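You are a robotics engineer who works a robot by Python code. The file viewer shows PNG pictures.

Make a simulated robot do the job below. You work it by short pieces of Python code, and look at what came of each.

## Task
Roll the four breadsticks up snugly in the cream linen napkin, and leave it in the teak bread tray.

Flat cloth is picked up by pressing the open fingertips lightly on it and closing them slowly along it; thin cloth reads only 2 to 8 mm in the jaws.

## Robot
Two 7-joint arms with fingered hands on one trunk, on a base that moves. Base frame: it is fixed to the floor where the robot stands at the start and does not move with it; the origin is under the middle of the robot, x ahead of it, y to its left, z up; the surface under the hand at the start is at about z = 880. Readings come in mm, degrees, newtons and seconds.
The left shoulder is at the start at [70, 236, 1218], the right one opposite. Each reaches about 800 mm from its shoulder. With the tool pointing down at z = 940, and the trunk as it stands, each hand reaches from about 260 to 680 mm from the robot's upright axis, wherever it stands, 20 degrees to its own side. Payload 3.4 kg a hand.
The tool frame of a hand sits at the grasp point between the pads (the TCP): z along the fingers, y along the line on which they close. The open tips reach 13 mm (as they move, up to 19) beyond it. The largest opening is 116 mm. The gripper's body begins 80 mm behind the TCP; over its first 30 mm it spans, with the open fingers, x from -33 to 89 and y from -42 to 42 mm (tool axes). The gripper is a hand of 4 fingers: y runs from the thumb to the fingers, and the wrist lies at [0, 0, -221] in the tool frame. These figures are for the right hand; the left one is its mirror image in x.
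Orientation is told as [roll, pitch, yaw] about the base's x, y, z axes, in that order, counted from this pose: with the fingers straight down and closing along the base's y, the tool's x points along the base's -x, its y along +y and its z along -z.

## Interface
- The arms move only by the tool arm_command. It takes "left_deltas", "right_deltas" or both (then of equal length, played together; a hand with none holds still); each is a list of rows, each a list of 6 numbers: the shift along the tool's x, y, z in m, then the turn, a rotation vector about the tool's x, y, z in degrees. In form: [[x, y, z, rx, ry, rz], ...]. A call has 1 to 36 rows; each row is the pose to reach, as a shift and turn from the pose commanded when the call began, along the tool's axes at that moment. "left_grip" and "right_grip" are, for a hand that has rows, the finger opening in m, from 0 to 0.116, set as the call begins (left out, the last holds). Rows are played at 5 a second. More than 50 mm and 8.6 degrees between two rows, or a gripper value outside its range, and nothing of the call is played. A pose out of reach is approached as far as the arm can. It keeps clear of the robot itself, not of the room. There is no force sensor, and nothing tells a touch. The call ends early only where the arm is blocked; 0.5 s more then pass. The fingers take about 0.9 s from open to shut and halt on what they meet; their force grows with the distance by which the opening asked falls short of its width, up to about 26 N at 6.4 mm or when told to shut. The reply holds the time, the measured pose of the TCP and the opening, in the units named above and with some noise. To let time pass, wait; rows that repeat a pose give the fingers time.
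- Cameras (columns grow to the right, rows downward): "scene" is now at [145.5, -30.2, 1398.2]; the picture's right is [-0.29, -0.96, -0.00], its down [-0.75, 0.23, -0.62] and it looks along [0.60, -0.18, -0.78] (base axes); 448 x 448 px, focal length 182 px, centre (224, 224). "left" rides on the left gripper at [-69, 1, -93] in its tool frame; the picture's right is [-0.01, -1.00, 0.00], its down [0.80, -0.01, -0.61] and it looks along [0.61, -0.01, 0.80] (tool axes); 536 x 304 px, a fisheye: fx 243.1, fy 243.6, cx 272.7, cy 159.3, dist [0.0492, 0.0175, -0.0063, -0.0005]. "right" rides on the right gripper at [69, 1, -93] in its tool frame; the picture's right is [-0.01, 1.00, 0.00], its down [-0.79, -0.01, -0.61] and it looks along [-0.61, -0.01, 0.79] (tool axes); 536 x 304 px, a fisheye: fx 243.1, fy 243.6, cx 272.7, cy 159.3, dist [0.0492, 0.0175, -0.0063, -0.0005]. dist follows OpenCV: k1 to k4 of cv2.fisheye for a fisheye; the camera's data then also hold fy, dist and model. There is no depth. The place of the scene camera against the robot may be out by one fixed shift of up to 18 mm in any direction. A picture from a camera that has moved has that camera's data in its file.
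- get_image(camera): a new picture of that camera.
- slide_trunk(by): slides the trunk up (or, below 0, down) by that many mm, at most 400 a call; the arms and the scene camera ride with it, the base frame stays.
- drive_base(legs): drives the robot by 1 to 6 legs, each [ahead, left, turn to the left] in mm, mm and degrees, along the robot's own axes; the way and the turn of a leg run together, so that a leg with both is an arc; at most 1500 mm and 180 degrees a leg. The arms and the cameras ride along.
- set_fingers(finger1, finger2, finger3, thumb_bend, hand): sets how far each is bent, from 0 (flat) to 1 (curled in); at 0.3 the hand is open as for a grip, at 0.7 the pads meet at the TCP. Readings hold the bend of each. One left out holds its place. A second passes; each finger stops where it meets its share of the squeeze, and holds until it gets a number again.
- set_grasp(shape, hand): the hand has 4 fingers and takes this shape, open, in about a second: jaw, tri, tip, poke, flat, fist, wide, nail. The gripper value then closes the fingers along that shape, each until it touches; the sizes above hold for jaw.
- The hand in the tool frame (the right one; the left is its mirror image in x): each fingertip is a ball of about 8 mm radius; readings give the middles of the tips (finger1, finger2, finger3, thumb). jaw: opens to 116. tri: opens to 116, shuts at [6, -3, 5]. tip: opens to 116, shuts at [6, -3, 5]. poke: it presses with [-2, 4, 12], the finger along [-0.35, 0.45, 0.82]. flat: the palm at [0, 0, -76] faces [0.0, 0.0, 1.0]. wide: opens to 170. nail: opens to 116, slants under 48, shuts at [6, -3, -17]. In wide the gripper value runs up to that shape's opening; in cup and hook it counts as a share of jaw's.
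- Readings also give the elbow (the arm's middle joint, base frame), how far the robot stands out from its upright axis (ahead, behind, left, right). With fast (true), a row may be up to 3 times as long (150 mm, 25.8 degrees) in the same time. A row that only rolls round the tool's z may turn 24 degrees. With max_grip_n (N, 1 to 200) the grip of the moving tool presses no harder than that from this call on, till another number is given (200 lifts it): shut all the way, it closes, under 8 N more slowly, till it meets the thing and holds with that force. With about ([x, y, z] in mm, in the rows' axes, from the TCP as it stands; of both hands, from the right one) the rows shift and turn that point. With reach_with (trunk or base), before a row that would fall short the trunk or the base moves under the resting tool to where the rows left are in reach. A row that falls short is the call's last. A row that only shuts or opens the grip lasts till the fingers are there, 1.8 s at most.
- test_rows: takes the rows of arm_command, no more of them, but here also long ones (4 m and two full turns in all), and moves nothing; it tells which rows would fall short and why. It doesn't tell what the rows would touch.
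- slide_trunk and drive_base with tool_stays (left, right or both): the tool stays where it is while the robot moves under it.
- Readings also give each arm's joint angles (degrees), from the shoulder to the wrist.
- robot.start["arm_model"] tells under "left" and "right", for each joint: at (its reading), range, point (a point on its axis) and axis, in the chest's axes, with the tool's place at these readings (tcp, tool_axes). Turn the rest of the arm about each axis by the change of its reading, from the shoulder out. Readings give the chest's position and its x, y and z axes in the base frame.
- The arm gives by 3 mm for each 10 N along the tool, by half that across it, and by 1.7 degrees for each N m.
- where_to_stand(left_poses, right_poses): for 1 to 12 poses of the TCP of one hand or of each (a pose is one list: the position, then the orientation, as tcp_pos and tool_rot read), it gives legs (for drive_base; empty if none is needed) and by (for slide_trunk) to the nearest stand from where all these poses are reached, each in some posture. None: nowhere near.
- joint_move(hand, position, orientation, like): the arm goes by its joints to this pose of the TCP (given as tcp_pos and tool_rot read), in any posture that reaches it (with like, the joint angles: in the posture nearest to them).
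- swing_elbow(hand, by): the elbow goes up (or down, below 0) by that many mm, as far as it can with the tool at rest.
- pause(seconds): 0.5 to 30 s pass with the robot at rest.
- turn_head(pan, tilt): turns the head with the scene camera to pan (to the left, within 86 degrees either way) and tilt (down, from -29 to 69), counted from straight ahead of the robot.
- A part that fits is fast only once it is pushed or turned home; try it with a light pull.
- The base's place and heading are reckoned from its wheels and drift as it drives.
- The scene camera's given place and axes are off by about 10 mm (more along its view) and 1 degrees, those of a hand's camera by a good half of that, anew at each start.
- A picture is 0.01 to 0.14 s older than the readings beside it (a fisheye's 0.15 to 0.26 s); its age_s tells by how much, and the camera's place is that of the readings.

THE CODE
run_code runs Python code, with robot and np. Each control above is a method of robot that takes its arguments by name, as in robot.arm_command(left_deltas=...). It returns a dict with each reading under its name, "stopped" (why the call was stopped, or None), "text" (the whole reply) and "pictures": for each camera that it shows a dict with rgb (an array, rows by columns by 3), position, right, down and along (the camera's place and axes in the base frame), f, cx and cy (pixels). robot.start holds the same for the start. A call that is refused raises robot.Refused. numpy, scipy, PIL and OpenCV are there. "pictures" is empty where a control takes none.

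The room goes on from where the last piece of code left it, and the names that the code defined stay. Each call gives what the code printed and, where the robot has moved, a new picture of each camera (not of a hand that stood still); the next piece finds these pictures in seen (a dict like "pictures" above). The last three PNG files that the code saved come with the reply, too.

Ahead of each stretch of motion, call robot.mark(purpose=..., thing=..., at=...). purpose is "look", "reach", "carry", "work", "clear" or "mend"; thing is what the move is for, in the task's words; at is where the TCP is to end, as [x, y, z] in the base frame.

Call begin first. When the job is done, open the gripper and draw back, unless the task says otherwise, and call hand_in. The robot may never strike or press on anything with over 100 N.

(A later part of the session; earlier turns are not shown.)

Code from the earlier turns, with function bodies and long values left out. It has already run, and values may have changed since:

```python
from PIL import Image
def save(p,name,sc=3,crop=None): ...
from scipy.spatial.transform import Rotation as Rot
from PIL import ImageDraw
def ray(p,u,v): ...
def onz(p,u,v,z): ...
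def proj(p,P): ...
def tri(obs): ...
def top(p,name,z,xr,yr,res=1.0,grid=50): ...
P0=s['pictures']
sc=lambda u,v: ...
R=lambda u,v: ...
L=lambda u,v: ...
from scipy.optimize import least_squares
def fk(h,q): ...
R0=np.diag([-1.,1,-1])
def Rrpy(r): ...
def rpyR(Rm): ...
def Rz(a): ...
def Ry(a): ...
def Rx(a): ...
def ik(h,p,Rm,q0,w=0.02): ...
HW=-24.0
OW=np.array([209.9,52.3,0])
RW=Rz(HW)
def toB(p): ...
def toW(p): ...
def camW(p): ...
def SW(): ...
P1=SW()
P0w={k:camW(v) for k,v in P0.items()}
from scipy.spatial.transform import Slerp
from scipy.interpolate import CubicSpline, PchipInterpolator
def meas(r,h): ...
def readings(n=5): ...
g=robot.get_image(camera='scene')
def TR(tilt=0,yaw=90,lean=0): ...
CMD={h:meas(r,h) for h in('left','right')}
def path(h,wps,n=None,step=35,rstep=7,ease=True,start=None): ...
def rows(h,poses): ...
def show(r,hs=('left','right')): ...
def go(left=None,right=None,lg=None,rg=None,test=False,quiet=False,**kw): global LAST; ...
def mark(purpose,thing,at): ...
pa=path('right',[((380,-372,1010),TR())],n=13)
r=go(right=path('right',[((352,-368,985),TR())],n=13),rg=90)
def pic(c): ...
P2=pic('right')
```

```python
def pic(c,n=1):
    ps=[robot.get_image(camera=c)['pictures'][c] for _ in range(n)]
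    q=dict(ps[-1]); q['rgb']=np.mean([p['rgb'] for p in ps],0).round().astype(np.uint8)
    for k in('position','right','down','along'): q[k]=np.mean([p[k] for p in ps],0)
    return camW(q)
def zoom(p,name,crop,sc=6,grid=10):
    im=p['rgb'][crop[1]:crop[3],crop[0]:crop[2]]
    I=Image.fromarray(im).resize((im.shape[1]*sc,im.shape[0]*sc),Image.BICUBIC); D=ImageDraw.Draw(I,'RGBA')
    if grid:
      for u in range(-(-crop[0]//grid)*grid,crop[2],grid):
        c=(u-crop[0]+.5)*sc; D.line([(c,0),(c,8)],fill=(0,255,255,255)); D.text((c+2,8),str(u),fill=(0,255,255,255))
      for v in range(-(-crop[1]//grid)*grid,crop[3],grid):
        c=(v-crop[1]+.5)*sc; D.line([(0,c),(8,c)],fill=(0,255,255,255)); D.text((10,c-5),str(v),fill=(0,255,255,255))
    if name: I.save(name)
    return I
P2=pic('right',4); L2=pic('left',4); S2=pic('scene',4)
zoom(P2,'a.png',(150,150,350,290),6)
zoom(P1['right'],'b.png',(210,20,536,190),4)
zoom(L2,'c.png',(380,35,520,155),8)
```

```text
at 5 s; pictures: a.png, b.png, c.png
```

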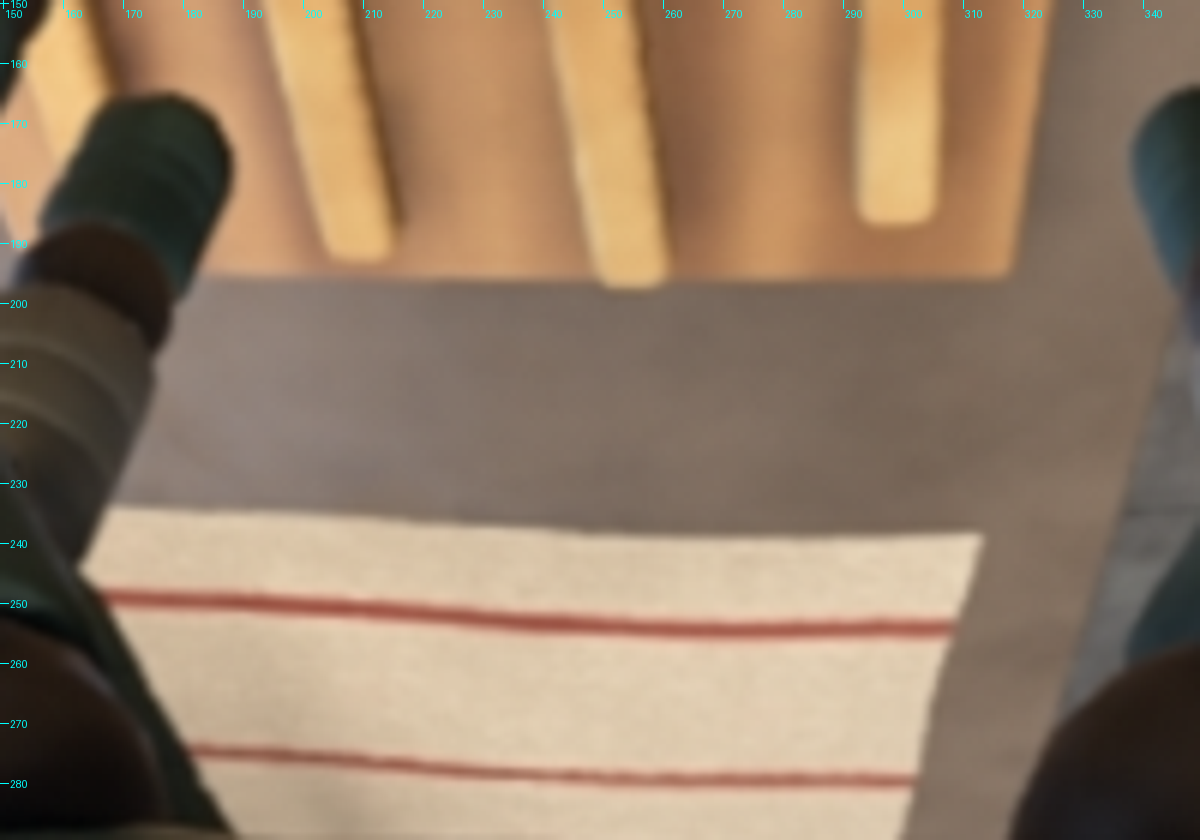

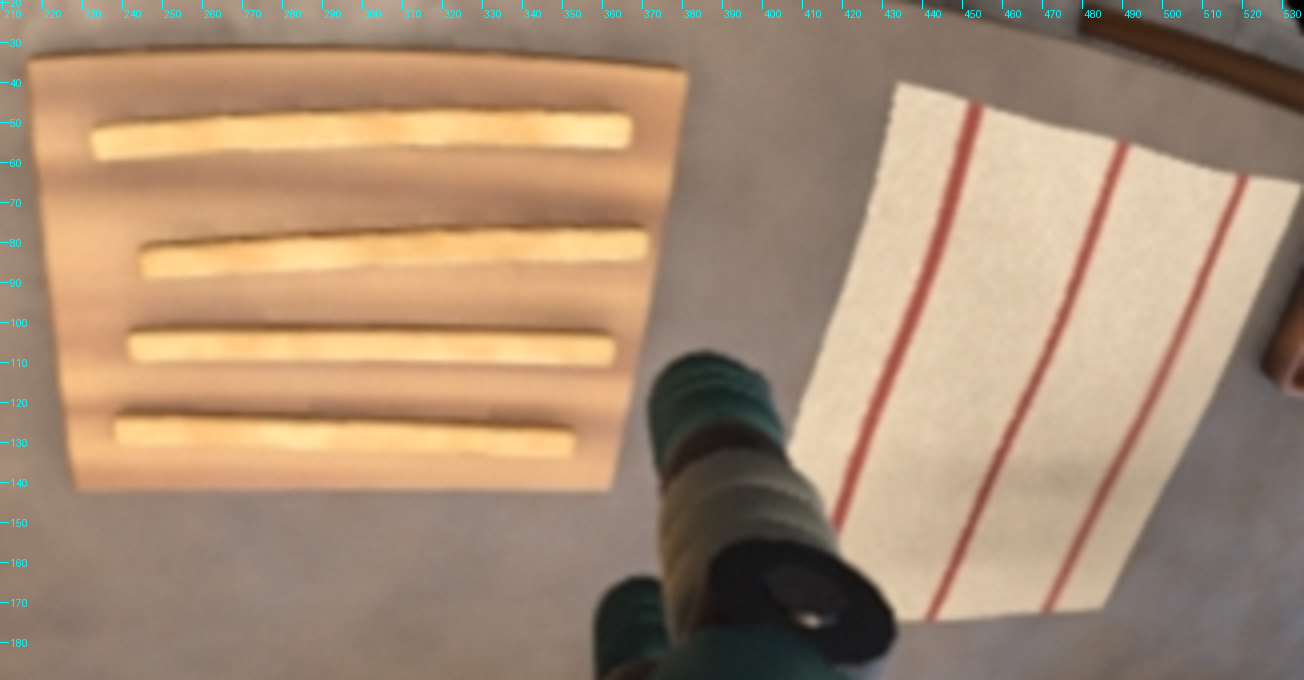

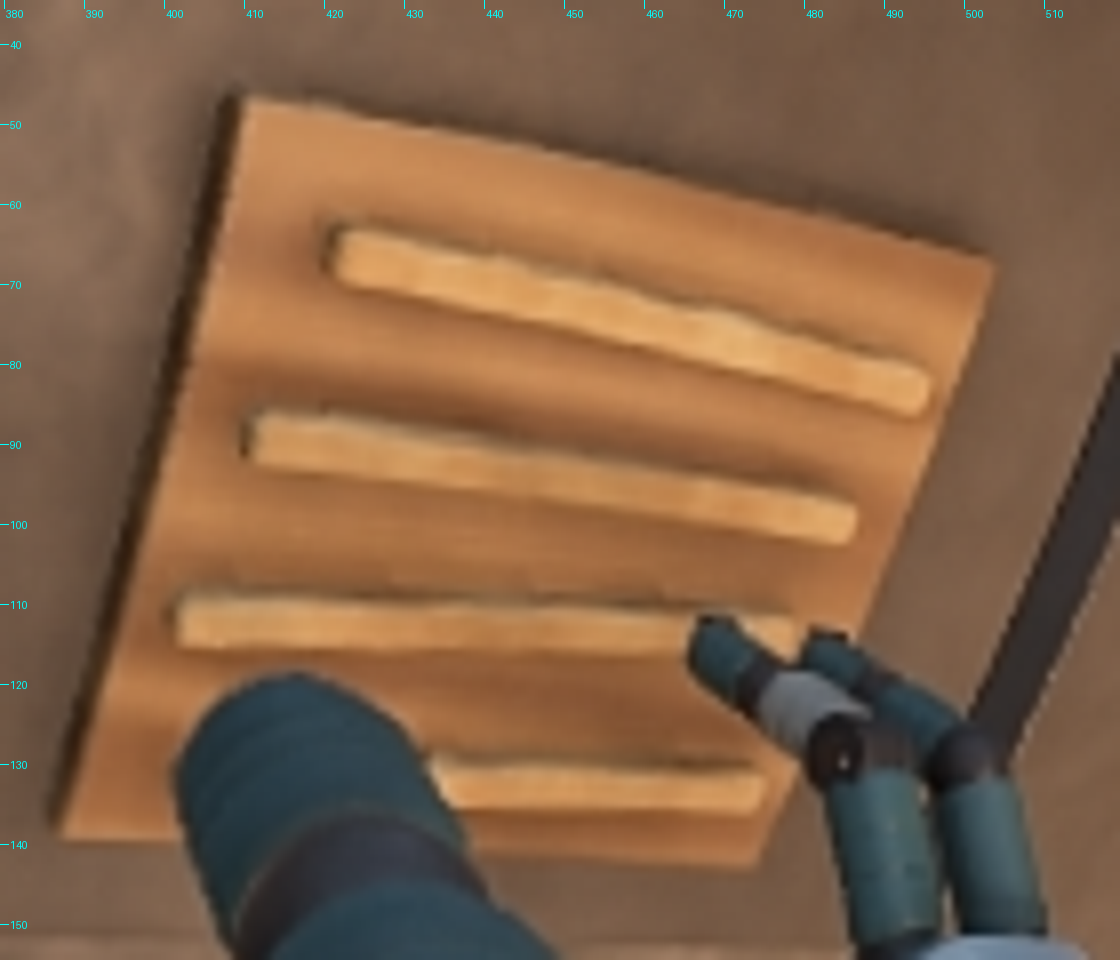

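```python
zoom(L2,'a.png',(170,60,380,160),6)
zoom(S2,'b.png',(110,195,370,335),5)
zoom(P0w['right'],'c.png',(165,15,485,225),4)
```

```text
at 5 s; pictures: a.png, b.png, c.png
```

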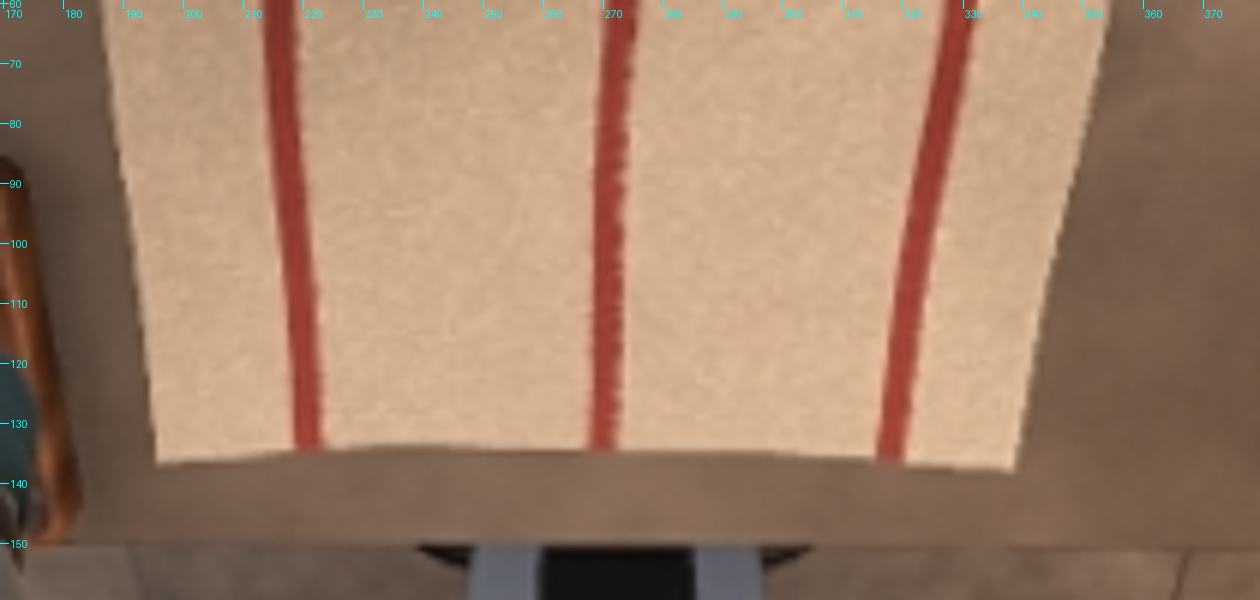

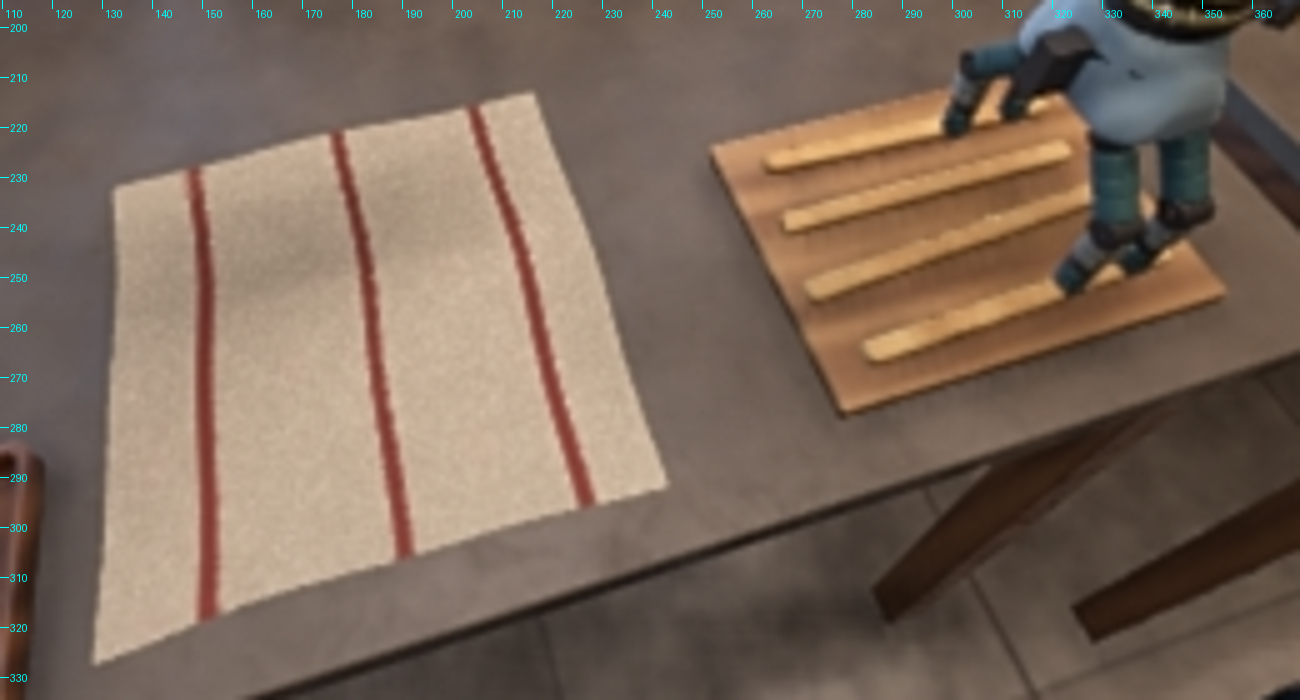

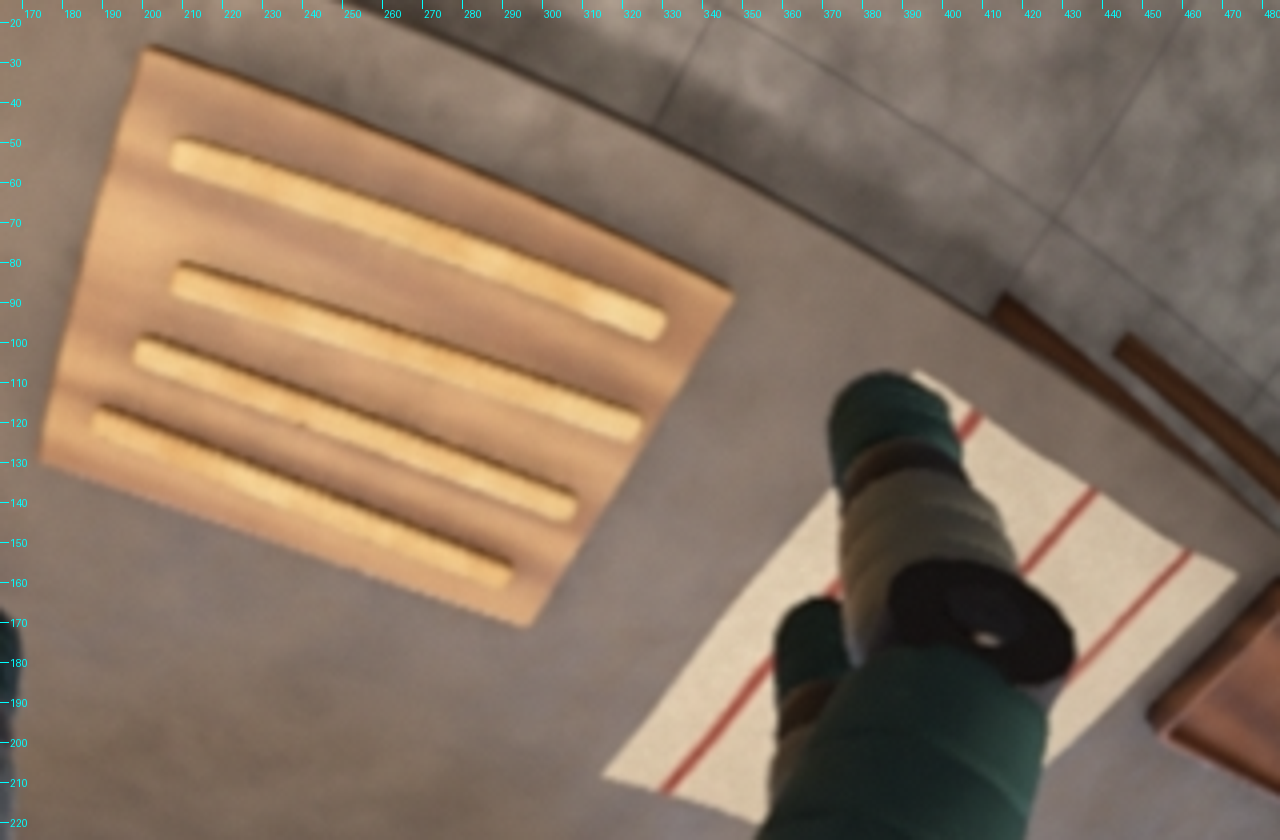

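```python
V={'R2':(P2,'right',0),'R1':(P1['right'],'right',0),'L2':(L2,'left',0),'S2':(S2,'scene',0),'R0':(P0w['right'],'right',1),'L0':(P0w['left'],'left',1),'S0':(P0w['scene'],'scene',1)}
def Z(x0,y0,sc): return lambda u,v:(u/sc+x0-.5,v/sc+y0-.5)
r2=Z(150,150,6); r1=Z(210,20,4); l2b=Z(380,35,8); l2n=Z(170,60,6); s2=Z(110,195,5); r0=Z(165,15,4); l0=Z(0,0,2.5); s0=Z(0,120,3)
OB={
'Bnl':dict(R2=r2(1011,276),R1=r1(688,70),L2=l2b(62,838),S2=s2(843,411),R0=r0(735,294),L0=l0(1044,252),S0=s0(829,376)),
'Bfl':dict(R1=r1(611,490),L2=l2b(247,97),S2=s2(712,148),R0=r0(528,628),L0=l0(1178,50),S0=s0(822,244)),
'Bfr':dict(R1=r1(76,490),L2=l2b(997,262),R0=r0(40,461),L0=l0(1311,214),S0=s0(1033,260)),
'Bnr':dict(R1=r1(27,61),L2=l2b(757,867),S2=s2(1226,291),R0=r0(146,48),L0=l0(1196,366),S0=s0(1086,399)),
'T1l':dict(R2=r2(897,225),R1=r1(632,131),S2=s2(866,349),R0=r0(665,329)),
'T2l':dict(R2=r2(632,288),R1=r1(649,243),L2=l2b(178,621),S2=s2(807,288),R0=r0(641,431)),
'T3l':dict(R2=r2(362,262),R1=r1(615,351),L2=l2b(252,438),S2=s2(784,219),R0=r0(577,510)),
'T4l':dict(R1=r1(575,443),L2=l2b(336,256),S2=s2(766,160),R0=r0(513,578)),
'T1r':dict(R1=r1(92,144),L2=l2b(763,790),R0=r0(172,153)),
'T2r':dict(R1=r1(140,262),R0=r0(173,276)),
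'T3r':dict(R1=r1(128,347),L2=l2b(856,525),R0=r0(135,350),S2=s2(1070,149)),
'T4r':dict(R1=r1(115,429),L2=l2b(929,393),R0=r0(93,419)),
'Nnr':dict(R2=r2(984,535),R1=r1(897,81),L2=l2n(1014,471),S2=s2(668,487),L0=l0(935,193),S0=s0(727,377)),
'Nn1':dict(R2=r2(952,628),R1=r1(977,102),L2=l2n(889,461),S2=s2(587,506),R0=r0(979,412),L0=l0(891,163)),
'Nn2':dict(R2=r2(917,781),R1=r1(1125,142),L2=l2n(601,451),S2=s2(405,558),R0=r0(1096,488),L0=l0(773,96)),
'Nn3':dict(R1=r1(1244,175),L2=l2n(308,451),S2=s2(208,620),R0=r0(1191,550),L0=l0(636,33)),
'Nnl':dict(R1=r1(1303,184),L2=l2n(157,464),S2=s2(94,664),R0=r0(1240,575),L0=l0(556,10),S0=s0(462,349)),
'Nfr':dict(S2=s2(534,92),R0=r0(601,775),S0=s0(744,197)),
'Nf1':dict(S2=s2(474,105),R0=r0(665,793)),
'Nf2':dict(S2=s2(336,131),R1=r1(930,620)),
'Nf3':dict(S2=s2(194,168),R1=r1(1047,611)),
'Nfl':dict(S2=s2(113,188),R1=r1(1104,608),S0=s0(538,183)),
}
def corr(p,c):
    q=dict(p); M=np.array([p['right'],p['down'],p['along']]).T
    q['position']=np.array(p['position'])+M@c[:3]; M2=M@Rot.from_rotvec(np.radians(c[3:6])).as_matrix()
    q['right'],q['down'],q['along']=M2.T; return q
def mv(p,c):
    q=dict(p); M=Rz(c[2]); q['position']=M@np.array(p['position'])+np.r_[c[:2],0]
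    for k in('right','down','along'): q[k]=M@np.array(p[k])
    return q
names=list(OB); cams=['right','left','scene']; vn=list(V)
def unpack(x):
    C={c:x[6*i:6*i+6] for i,c in enumerate(cams)}; od=x[18:21]; zz=dict(zip('NBT',x[21:24]))
    pv={k:x[24+6*i:30+6*i] for i,k in enumerate(vn)}; o=24+6*len(vn)
    pts={n:np.r_[x[o+2*i:o+2*i+2],zz[n[0]]] for i,n in enumerate(names)}
    return C,od,pv,pts
def resid(x):
    C,od,pv,pts=unpack(x); res=[]
    vs={k:corr(mv(p,od) if pre else p,C[c]+pv[k]) for k,(p,c,pre) in V.items()}
    for n in names:
        for k,uv in OB[n].items(): res+=list((proj(vs[k],pts[n])-uv)/0.5)
    for c in cams: res+=list(C[c]/(np.array([3.5,3.5,3.5,.4,.4,.4]) if c!='scene' else np.array([10,10,12,.7,.7,.7])))
    res+=list(od/np.array([6,6,.7]))
    for k in vn: res+=list(pv[k]/np.array([.5,.5,.5,.1,.1,.1]))
    return np.array(res)
x0=np.r_[np.zeros(21),881,890,900,np.zeros(6*len(vn)),np.concatenate([onz(V[list(OB[n])[0]][0],*list(OB[n].values())[0],890)[:2] for n in names])]
sol=least_squares(resid,x0,loss='soft_l1'); C,od,pv,pts=unpack(sol.x)
print(np.sqrt(np.mean(sol.fun**2))); 
for c in C: print(c,C[c].round(2))
print(od)
for n in pts: print(n,pts[n].round(1))
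cov=np.linalg.inv(sol.jac.T@sol.jac); print(np.sqrt(np.diag(cov))[:24].round(2))
CAL=C
top(corr(P2,CAL['right']),'a.png',pts['T1l'][2],(280,520),(-480,-220),0.25,grid=20)
```

```text
0.5792987487447911
right [ 5.73 -1.77 -6.5  -0.14 -0.19 -0.01]
left [-2.7  -1.62 -0.48  1.21  0.22  0.04]
scene [19.86  4.97 17.21 -0.31 -0.49  0.27]
[-3.38679405 -1.86634831 -0.42481021]
Bnl [ 296.6 -245.6  894. ]
Bfl [ 491.5 -246.8  894. ]
Bfr [ 490.4 -500.2  894. ]
Bnr [ 296.1 -499.1  894. ]
T1l [ 320.5 -270.   905.1]
T2l [ 366.1 -255.4  905.1]
T3l [ 414.1 -261.9  905.1]
T4l [ 460.2 -272.5  905.1]
T1r [ 328.1 -475.3  905.1]
T2r [ 376.1 -460.6  905.1]
T3r [ 412.8 -467.8  905.1]
T4r [ 452.3 -477.5  905.1]
Nnr [ 289.8 -140.2  881.3]
Nn1 [293.  -95.7 881.3]
Nn2 [295.6   2.8 881.3]
Nn3 [296.4 102.9 881.3]
Nnl [292.  157.5 881.3]
Nfr [ 588.8 -147.1  881.3]
Nf1 [ 589.1 -100.9  881.3]
Nf2 [594.   -2.3 881.3]
Nf3 [590.5  97.1 881.3]
Nfl [589.3 151.4 881.3]
[1.35 2.37 2.99 0.19 0.23 0.23 3.28 2.99 2.96 0.31 0.24 0.24 3.84 3.9
 3.51 0.32 0.37 0.25 1.09 1.24 0.13 4.45 4.42 4.35]
at 5 s; pictures: a.png
```

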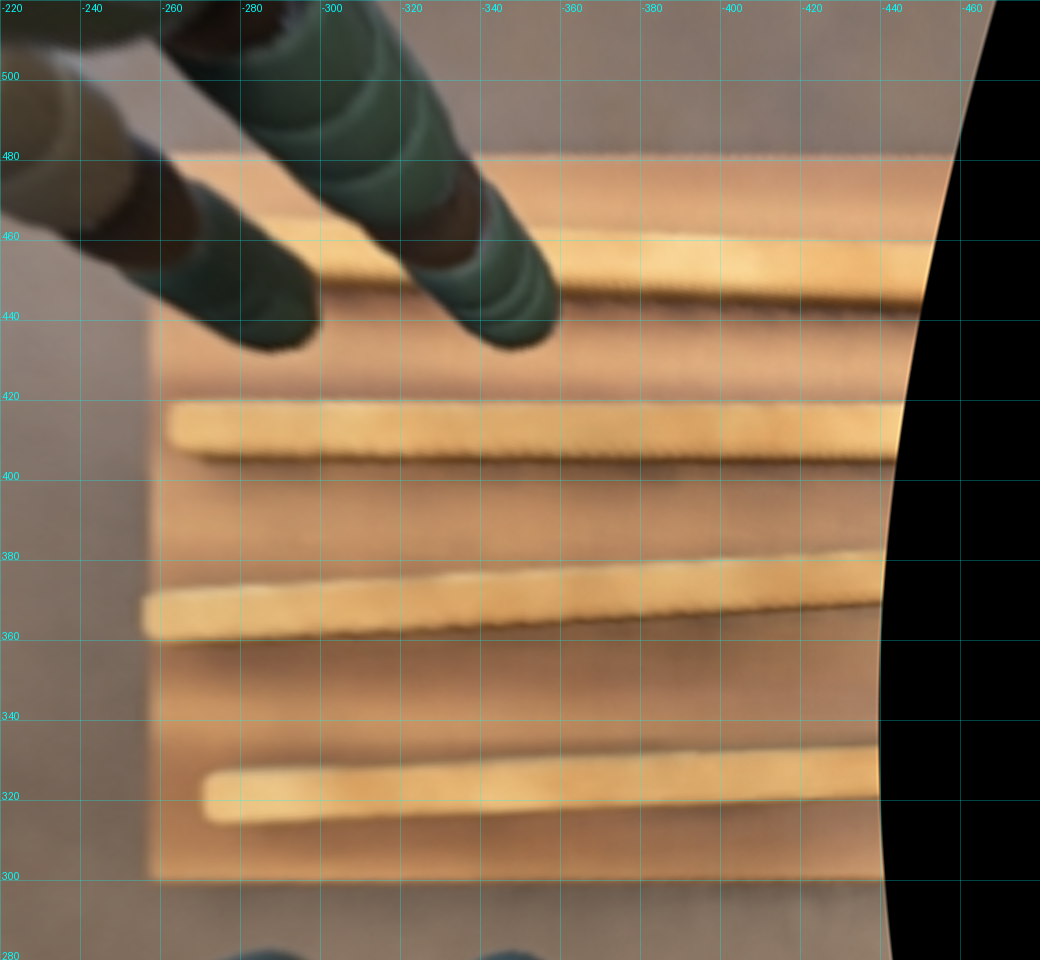

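```python
def tipsW(r,h):
    p,Q=meas(r,h); return [p+Q@np.array(t) for t in r[h+'_fingertips']]
def drawballs(I,p,cs,crop,sc,rad=8,col=(255,0,0)):
    D=ImageDraw.Draw(I)
    for c in cs:
        d=c-p['position']; d/=np.linalg.norm(d); a=np.cross(d,[0.3,0.5,0.8]); a/=np.linalg.norm(a); b=np.cross(d,a)
        uv=proj(p,np.array([c+rad*(a*np.cos(t)+b*np.sin(t)) for t in np.linspace(0,2*np.pi,40)]))
        D.line([((u-crop[0]+.5)*sc,(v-crop[1]+.5)*sc) for u,v in uv],fill=col,width=1)
crop=(100,90,440,220)
I=zoom(P2,None,crop,4); drawballs(I,P2,tipsW(r,'right'),crop,4); drawballs(I,corr(P2,CAL['right']),tipsW(r,'right'),crop,4,col=(0,255,0)); I.save('a.png')
crop=(110,100,460,230)
I=zoom(L2,None,crop,4); drawballs(I,L2,tipsW(r,'left'),crop,4); drawballs(I,corr(L2,CAL['left']),tipsW(r,'left'),crop,4,col=(0,255,0)); I.save('b.png')
crop=(80,130,380,280)
I=zoom(S2,None,crop,4); T=tipsW(r,'left')+tipsW(r,'right'); drawballs(I,S2,T,crop,4); drawballs(I,corr(S2,CAL['scene']),T,crop,4,col=(0,255,0)); I.save('c.png')
```

```text
at 5 s; pictures: a.png, b.png, c.png
```

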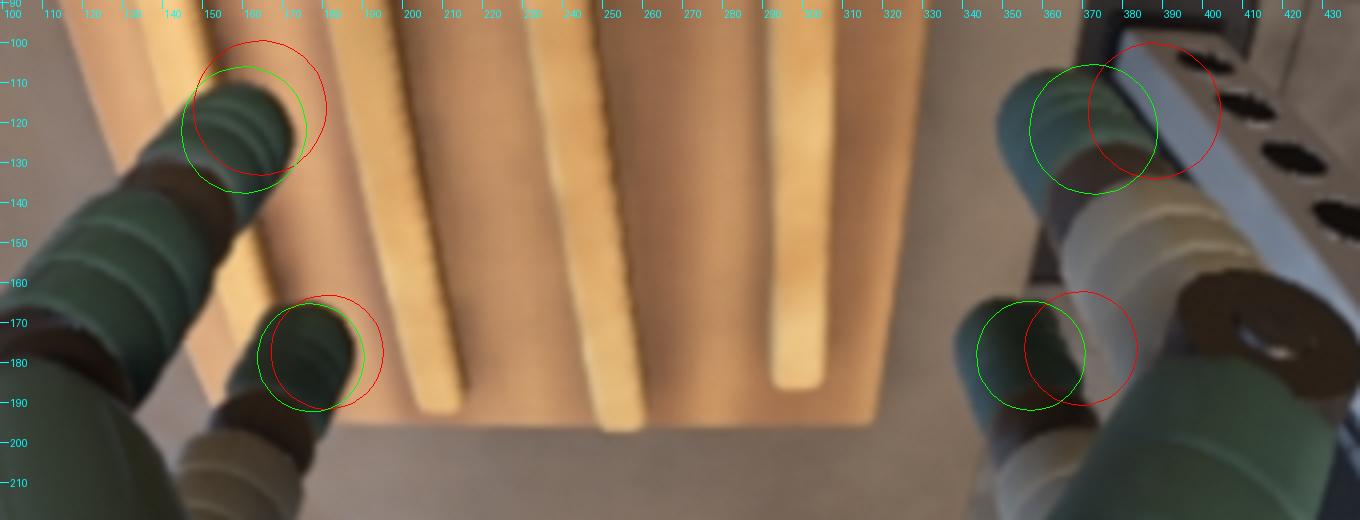

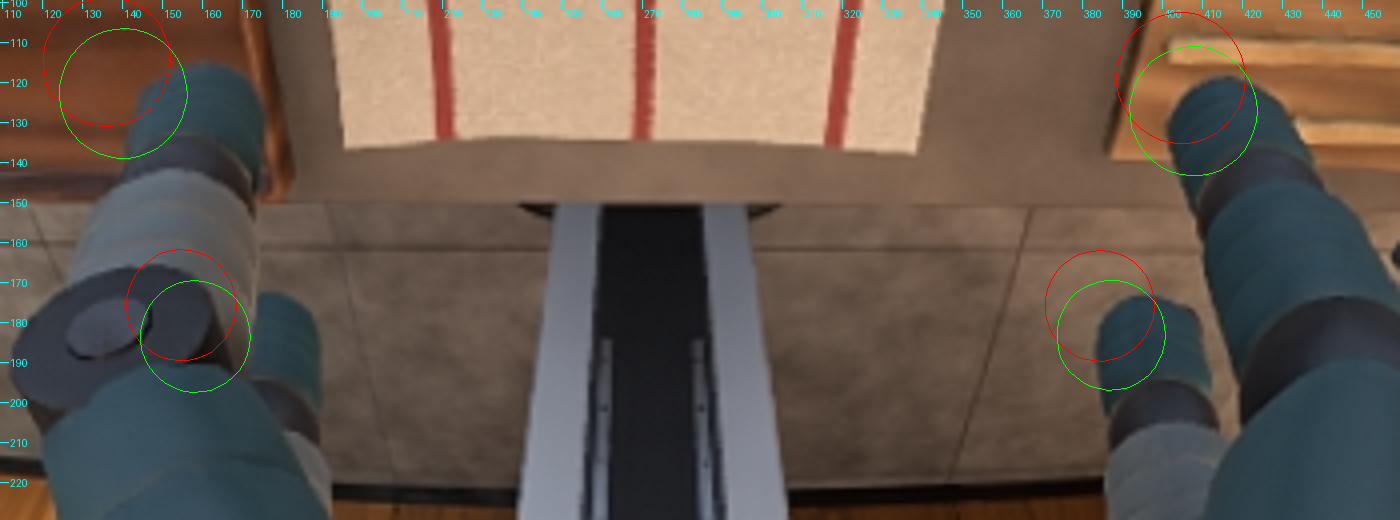

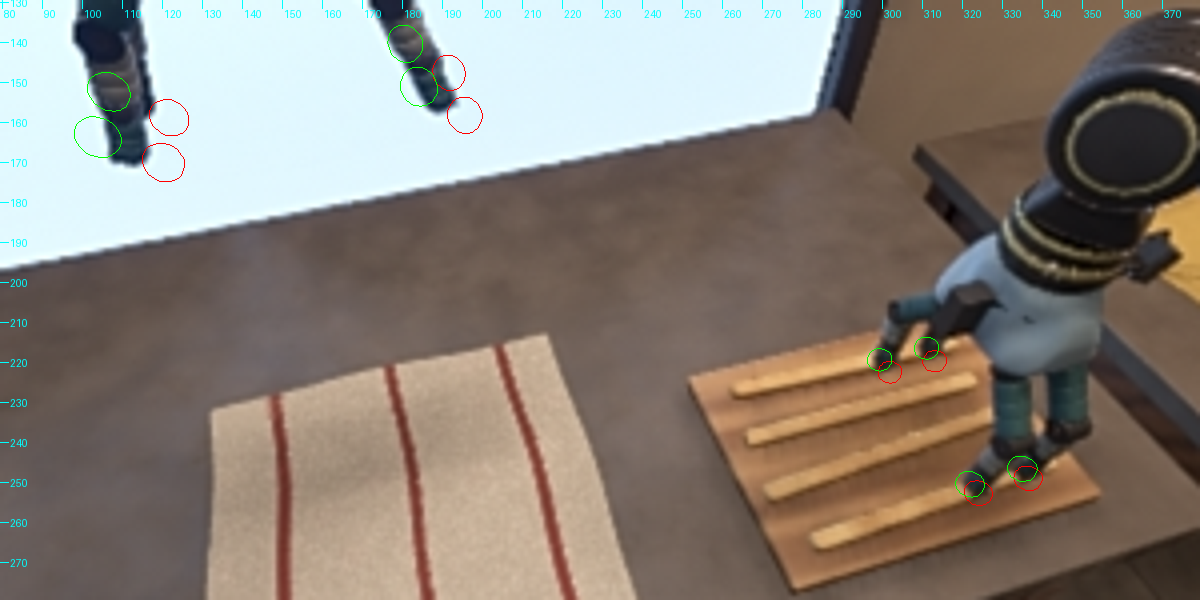

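```python
r_2=r
zr=Z(100,90,4); zl=Z(110,100,4); zs=Z(80,130,4)
def match(p,T,uvs):
    pr=proj(p,np.array(T)); return [(T[int(np.argmin(np.linalg.norm(pr-np.array(uv),axis=1)))],np.array(uv)) for uv in uvs]
TIP=[('R2',X,uv,1.5) for X,uv in match(corr(P2,CAL['right']),tipsW(r_2,'right'),[zr(231,144),zr(302,355),zr(1058,131),zr(1007,350)])]
TIP+=[('L2',X,uv,1.5) for X,uv in match(corr(L2,CAL['left']),tipsW(r_2,'left'),[zl(199,126),zl(266,347),zl(1232,140),zl(1153,351)])]
TIP+=[('S2',X,uv,.8) for X,uv in match(S2,tipsW(r_2,'left'),[zs(150,160)])[:0]]
Tl=tipsW(r_2,'left'); prl=proj(S2,np.array(Tl)); print(prl)
order=np.argsort(prl[:,0]); lo=sorted(order[:2],key=lambda i:-prl[i,1])[0]; hi=sorted(order[2:],key=lambda i:-prl[i,1])[0]
TIP+=[('S2',Tl[lo],np.array(zs(129,146)),1.0),('S2',Tl[hi],np.array(zs(438,95)),1.0)]
TIP+=[('S2',X,uv,.8) for X,uv in match(corr(S2,CAL['scene']),tipsW(r_2,'right'),[zs(880,362),zs(925,348),zs(975,485),zs(1022,470)])]
def resid2(x):
    C,od,pv,pts=unpack(x); res=list(resid(x))
    for k,X,uv,sg in TIP:
        p,c,_=V[k]; res+=list((proj(corr(p,C[c]+pv[k]),X)-uv)/sg)
    return np.array(res)
sol=least_squares(resid2,sol.x,loss='soft_l1'); C,od,pv,pts=unpack(sol.x)
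print(np.sqrt(np.mean(sol.fun**2)), sol.fun[-28:].round(1)); 
for c in C: print(c,C[c].round(2))
for n in pts: print(n,pts[n].round(1))
cov=np.linalg.inv(sol.jac.T@sol.jac); print(np.sqrt(np.diag(cov))[:24].round(2))
CAL={c:C[c].copy() for c in C}
def cp(c,n=2): return corr(pic(c,n),CAL[c])
```

```text
[[121.86871763 158.96705011]
 [120.39263563 170.16462347]
 [195.74998279 158.34813291]
 [191.79217962 147.74384976]]
0.6873078101014406 [ 2.  -1.3  1.2  0.2  0.8 -0.1  0.1  0.2  0.1 -0.9 -0.5  1.4  0.  -0.2
 -0.9 -0.5 -0.4 -0.3  0.2 -0.1  1.6 -0.7  1.9  0.1 -0.1 -1.   1.2 -1. ]
right [ 8.050e+00 -1.300e+00 -1.113e+01  1.000e-02 -3.900e-01  1.200e-01]
left [-11.35  -4.88  -5.24   0.82   0.28   0.27]
scene [12.5   4.21  9.09 -0.5  -0.29  0.36]
Bnl [ 294.  -242.1  891.4]
Bfl [ 492.3 -243.6  891.4]
Bfr [ 490.4 -501.5  891.4]
Bnr [ 292.8 -500.   891.4]
T1l [ 318.2 -266.9  902.5]
T2l [ 365.  -252.2  902.5]
T3l [ 414.2 -259.   902.5]
T4l [ 460.5 -269.7  902.5]
T1r [ 325.5 -475.7  902.5]
T2r [ 374.5 -460.8  902.5]
T3r [ 411.7 -468.4  902.5]
T4r [ 451.9 -478.3  902.5]
Nnr [ 287.5 -134.7  878.4]
Nn1 [291.  -89.5 878.4]
Nn2 [294.1  10.5 878.4]
Nn3 [295.3 112.  878.4]
Nnl [291.1 167.3 878.4]
Nfr [ 591.1 -143.2  878.4]
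Nf1 [591.6 -96.5 878.4]
Nf2 [596.7   3.6 878.4]
Nf3 [593.4 104.3 878.4]
Nfl [592.3 159.6 878.4]
[1.07 0.78 1.16 0.16 0.19 0.18 0.85 0.96 1.04 0.23 0.17 0.2  2.78 2.56
 1.45 0.3  0.31 0.19 1.09 1.22 0.13 1.3  1.18 1.08]
at 5 s; pictures: none, as the robot has not moved
```

```python
print([k for k in robot.get_image(camera='scene').keys()])
CMD['right']=(meas(r_2,'right')[0],CMD['right'][1]); CMD['left']=(meas(r_2,'left')[0],CMD['left'][1])
tgt=(346,-364,905.2)
mark("reach","breadsticks",tgt)
r=go(right=path('right',[((346,-364,930),TR(0,92.3)),(tgt,TR(0,92.3))],n=6),rg=76)
print(r['right_fingertips'])
p=cp('right'); save(p,'a.png',2.5)
```

```text
['stopped', 'text', 'taken', 'pictures']
right W [ 345.4 -363.4  906.1] err [-0.6  0.6  0.9] rot err [-0.1 -0.2 -0.3] gap 77.0 q [30.8, 91.8, -49.3, 125.8, 80.0, -74.1, -146.4]
stopped None clock 7.2 chest z 1218.5
[[19.5, 46.4, 5.0], [-19.1, 45.6, 4.5], [-18.8, -45.6, 4.5], [18.9, -46.1, 5.2]]
at 7 s; pictures: scene, right, a.png
```

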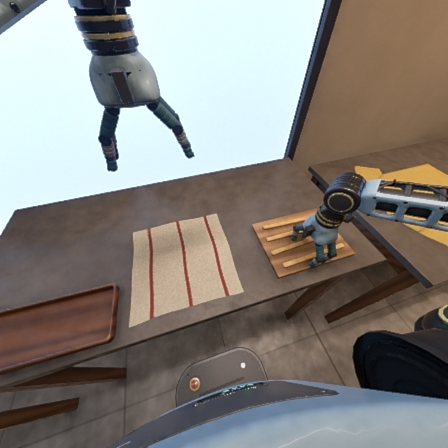

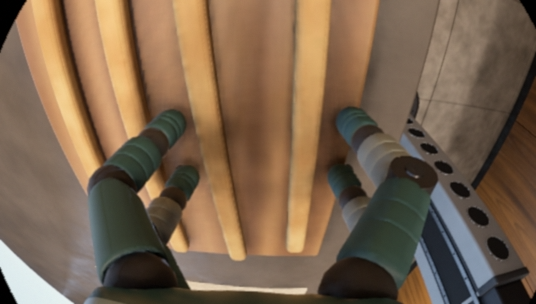

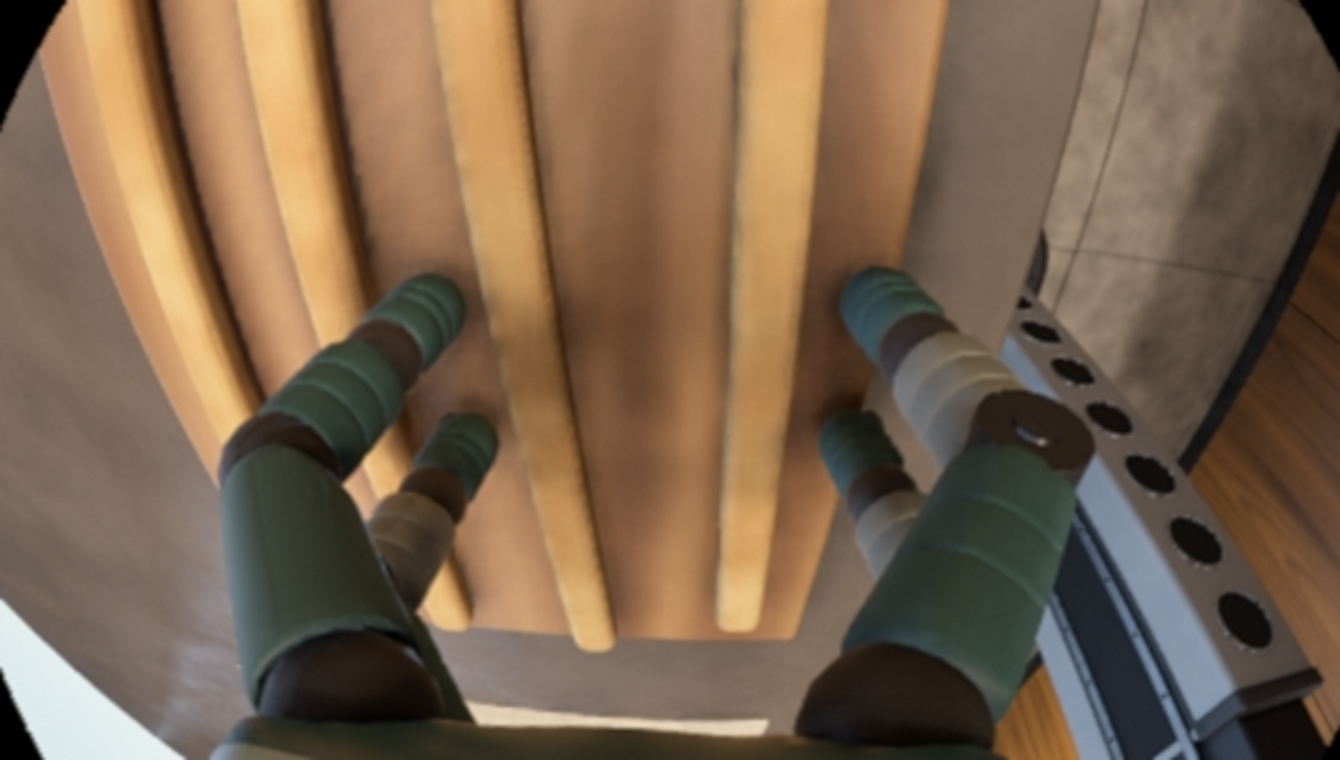

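```python
R3=p; R2c=corr(P2,CAL['right'])
z3=Z(0,0,2.5)
print(tri([(R2c,*r2(1011,276)),(R3,*z3(796,639))]))
print(tri([(R2c,*r2(897,225)),(R3,*z3(737,632))]))
print(tri([(R2c,*r2(632,288)),(R3,*z3(595,652))]))
print(tri([(R2c,*r2(362,262)),(R3,*z3(455,631))]))
print(tri([(R2c,*r2(984,535)),(R3,*z3(768,720))]))
zoom(R3,'a.png',(60,0,380,100),4)
top(R3,'b.png',902,(280,480),(-440,-240),0.2,grid=10)
```

```text
(array([ 295.5, -247.8,  896.5]), [0.3, 0.3])
(array([ 319.5, -273.5,  908.8]), [0.4, 0.4])
(array([ 365.1, -258.9,  908.9]), [0.3, 0.3])
(array([ 413.1, -263.1,  907.1]), [0.0, 0.0])
(array([ 289.2, -139.1,  881.1]), [1.6, 1.6])
at 7 s; pictures: a.png, b.png
```

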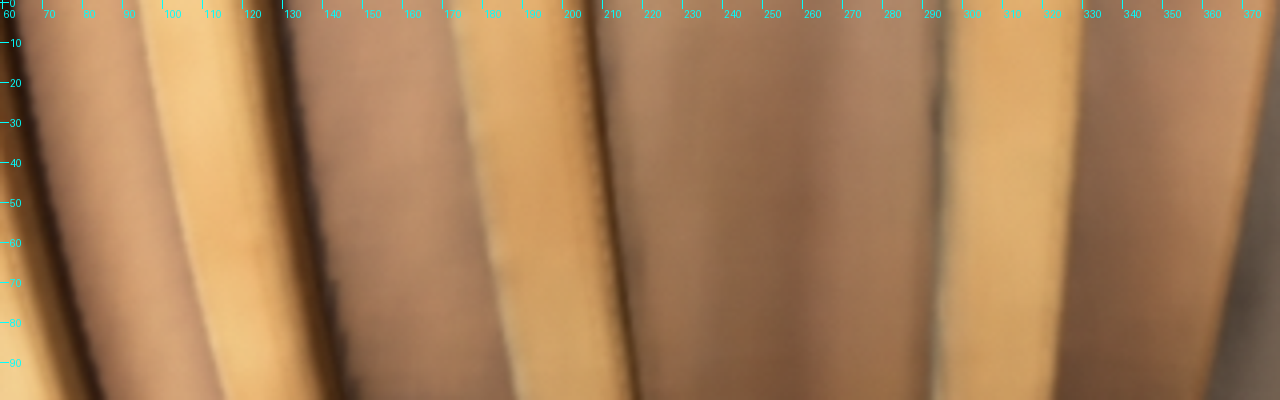

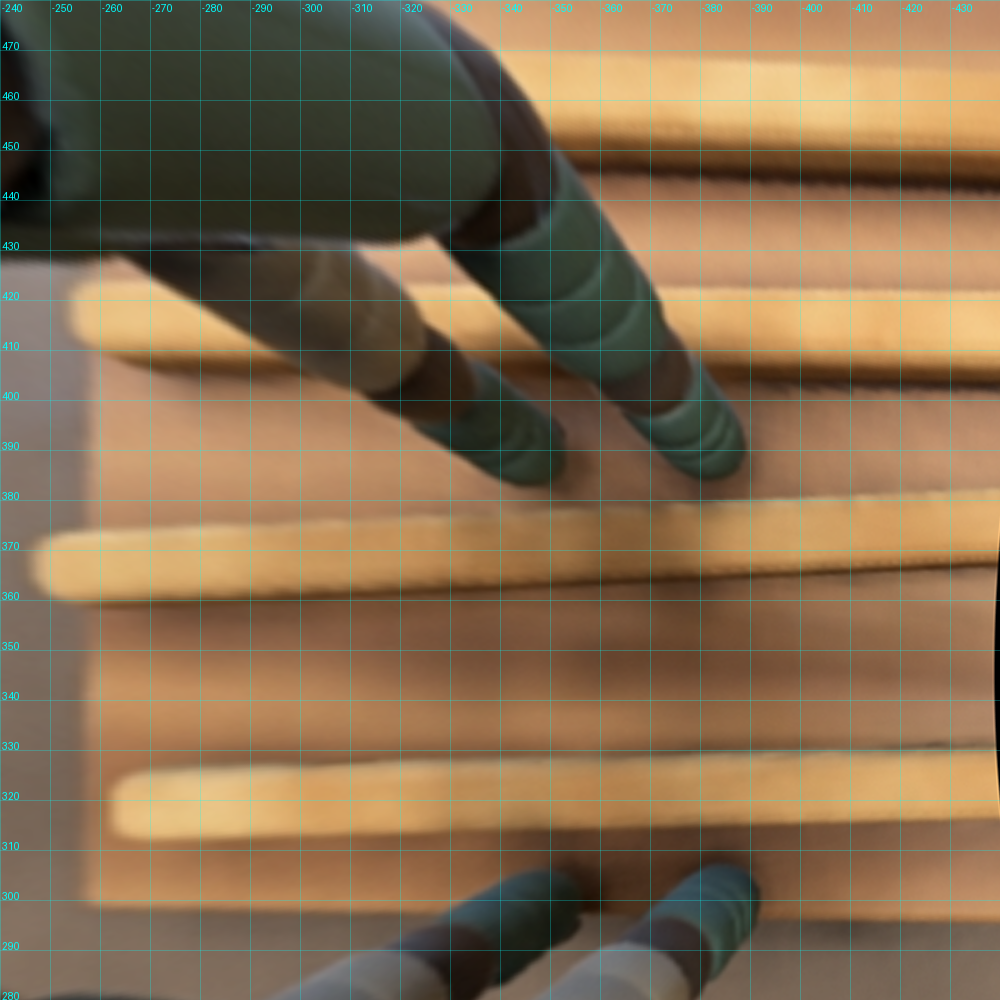

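```python
R3raw=pic('right',4); r_3=r
def ba():
    global names,vn,sol,CAL,pts
    names=list(OB); vn=list(V)
    x0=np.r_[np.concatenate([CAL[c] for c in cams]),od,880,892,904,np.zeros(6*len(vn)),np.concatenate([pts[n][:2] for n in names])]
    sol=least_squares(resid2,x0,loss='soft_l1'); C,od_,pv,pts=unpack(sol.x)
    print(np.sqrt(np.mean(sol.fun**2)),sol.x[21:24].round(1))
    for c in C: print(c,C[c].round(2))
    for k in pv: print(k,pv[k].round(2))
    for n in names:
        print(n,pts[n].round(1),{k:(proj(corr(mv(V[k][0],od_) if V[k][2] else V[k][0],C[V[k][1]]+pv[k]),pts[n])-uv).round(1).tolist() for k,uv in OB[n].items() if k in('R2','R3')})
    CAL={c:C[c].copy() for c in C}
V['R3']=(R3raw,'right',0)
OB['Bnl']['R3']=z3(796,639); OB['T1l']['R3']=z3(737,632); OB['T2l']['R3']=z3(595,652); OB['T3l']['R3']=z3(455,631); OB['Nnr']['R3']=z3(768,720)
ba()
zoom(R3raw,'a.png',(140,90,400,295),5)
```

```text
0.6991477221818306 [878.6 891.9 903.3]
right [  8.5   -1.83 -10.38  -0.06  -0.37   0.1 ]
left [-11.32  -4.91  -5.12   0.83   0.28   0.3 ]
scene [12.73  4.16  9.35 -0.49 -0.32  0.35]
R2 [ 0.22  0.37  0.14 -0.06 -0.09  0.12]
R1 [-0.6  -0.25 -0.94  0.09 -0.03 -0.1 ]
L2 [-0.02 -0.29  0.27  0.03 -0.04 -0.05]
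S2 [-0.18 -0.22  0.15  0.09 -0.16 -0.03]
R0 [ 0.06  0.29  0.07 -0.06  0.03  0.01]
L0 [-0.05  0.21 -0.37 -0.01  0.06  0.08]
S0 [ 0.2   0.23 -0.14 -0.12  0.13  0.04]
R3 [ 0.2  -0.5   0.18  0.04  0.06 -0.01]
Bnl [ 293.9 -242.2  891.9] {'R2': [-0.0, 0.2], 'R3': [-0.5, 0.1]}
Bfl [ 492.2 -243.4  891.9] {}
Bfr [ 490.2 -500.8  891.9] {}
Bnr [ 293.1 -499.3  891.9] {}
T1l [ 318.2 -266.9  903.3] {'R2': [-0.1, 0.5], 'R3': [-0.0, -0.2]}
T2l [ 365.2 -252.1  903.3] {'R2': [0.0, 0.3], 'R3': [0.3, -0.4]}
T3l [ 413.9 -259.   903.3] {'R2': [0.2, -0.0], 'R3': [-0.0, -0.1]}
T4l [ 460.3 -269.5  903.3] {}
T1r [ 325.6 -474.9  903.3] {}
T2r [ 374.4 -460.1  903.3] {}
T3r [ 411.6 -467.7  903.3] {}
T4r [ 451.6 -477.5  903.3] {}
Nnr [ 288.1 -134.8  878.6] {'R2': [-0.7, -0.0], 'R3': [0.8, 0.4]}
Nn1 [291.2 -89.5 878.6] {'R2': [-0.1, -0.2]}
Nn2 [294.3  10.4 878.6] {'R2': [-0.6, -0.1]}
Nn3 [295.5 111.8 878.6] {}
Nnl [291.3 167.1 878.6] {}
Nfr [ 591.1 -143.   878.6] {}
Nf1 [591.6 -96.3 878.6] {}
Nf2 [596.7   3.7 878.6] {}
Nf3 [593.4 104.4 878.6] {}
Nfl [592.3 159.6 878.6] {}
at 7 s; pictures: a.png
```

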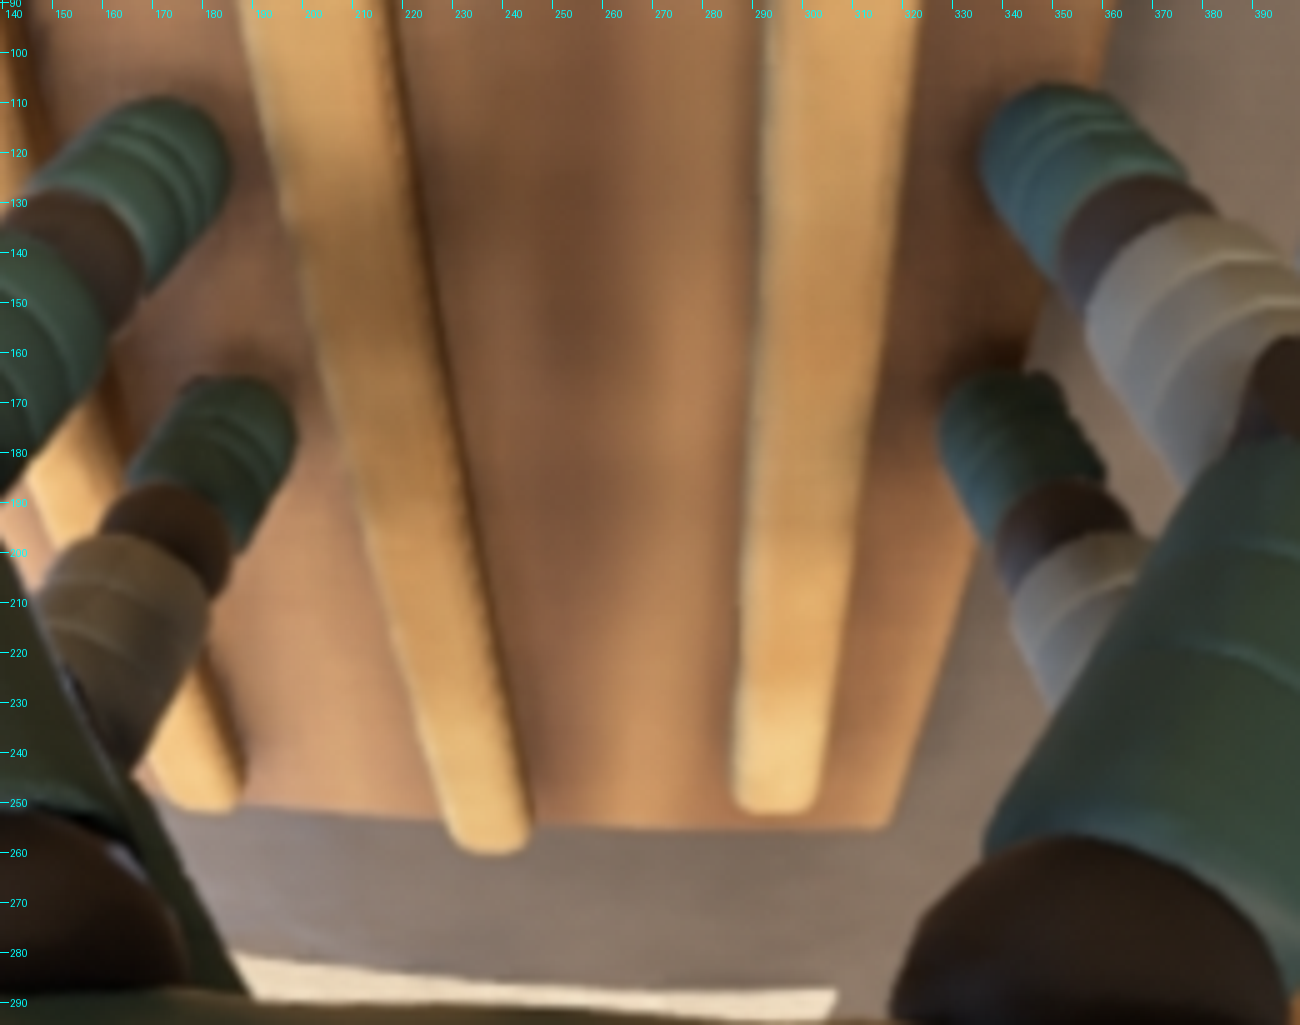

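```python
tgt=(345.5,-364,904.4)
mark("reach","breadsticks",tgt)
r=go(right=[(tgt,TR(0,92.3))],rg=0,max_grip_n=7)
print(r['right_fingertips'],r['right_bend'])
p=cp('right'); save(p,'a.png',2.5)
```

```text
right W [ 345.6 -362.9  906.1] err [0.1 1.1 1.7] rot err [-0.1 -0.3 -0.2] gap 63.6 q [30.8, 91.8, -49.3, 125.9, 79.9, -73.9, -146.3]
stopped None clock 8.1 chest z 1218.3
[[19.8, 41.6, 4.4], [-18.5, 42.4, 3.5], [-19.2, -39.8, 4.3], [18.6, -39.1, 5.0]] [0.47, 0.47, 0.48, 0.49]
at 8 s; pictures: scene, right, a.png
```

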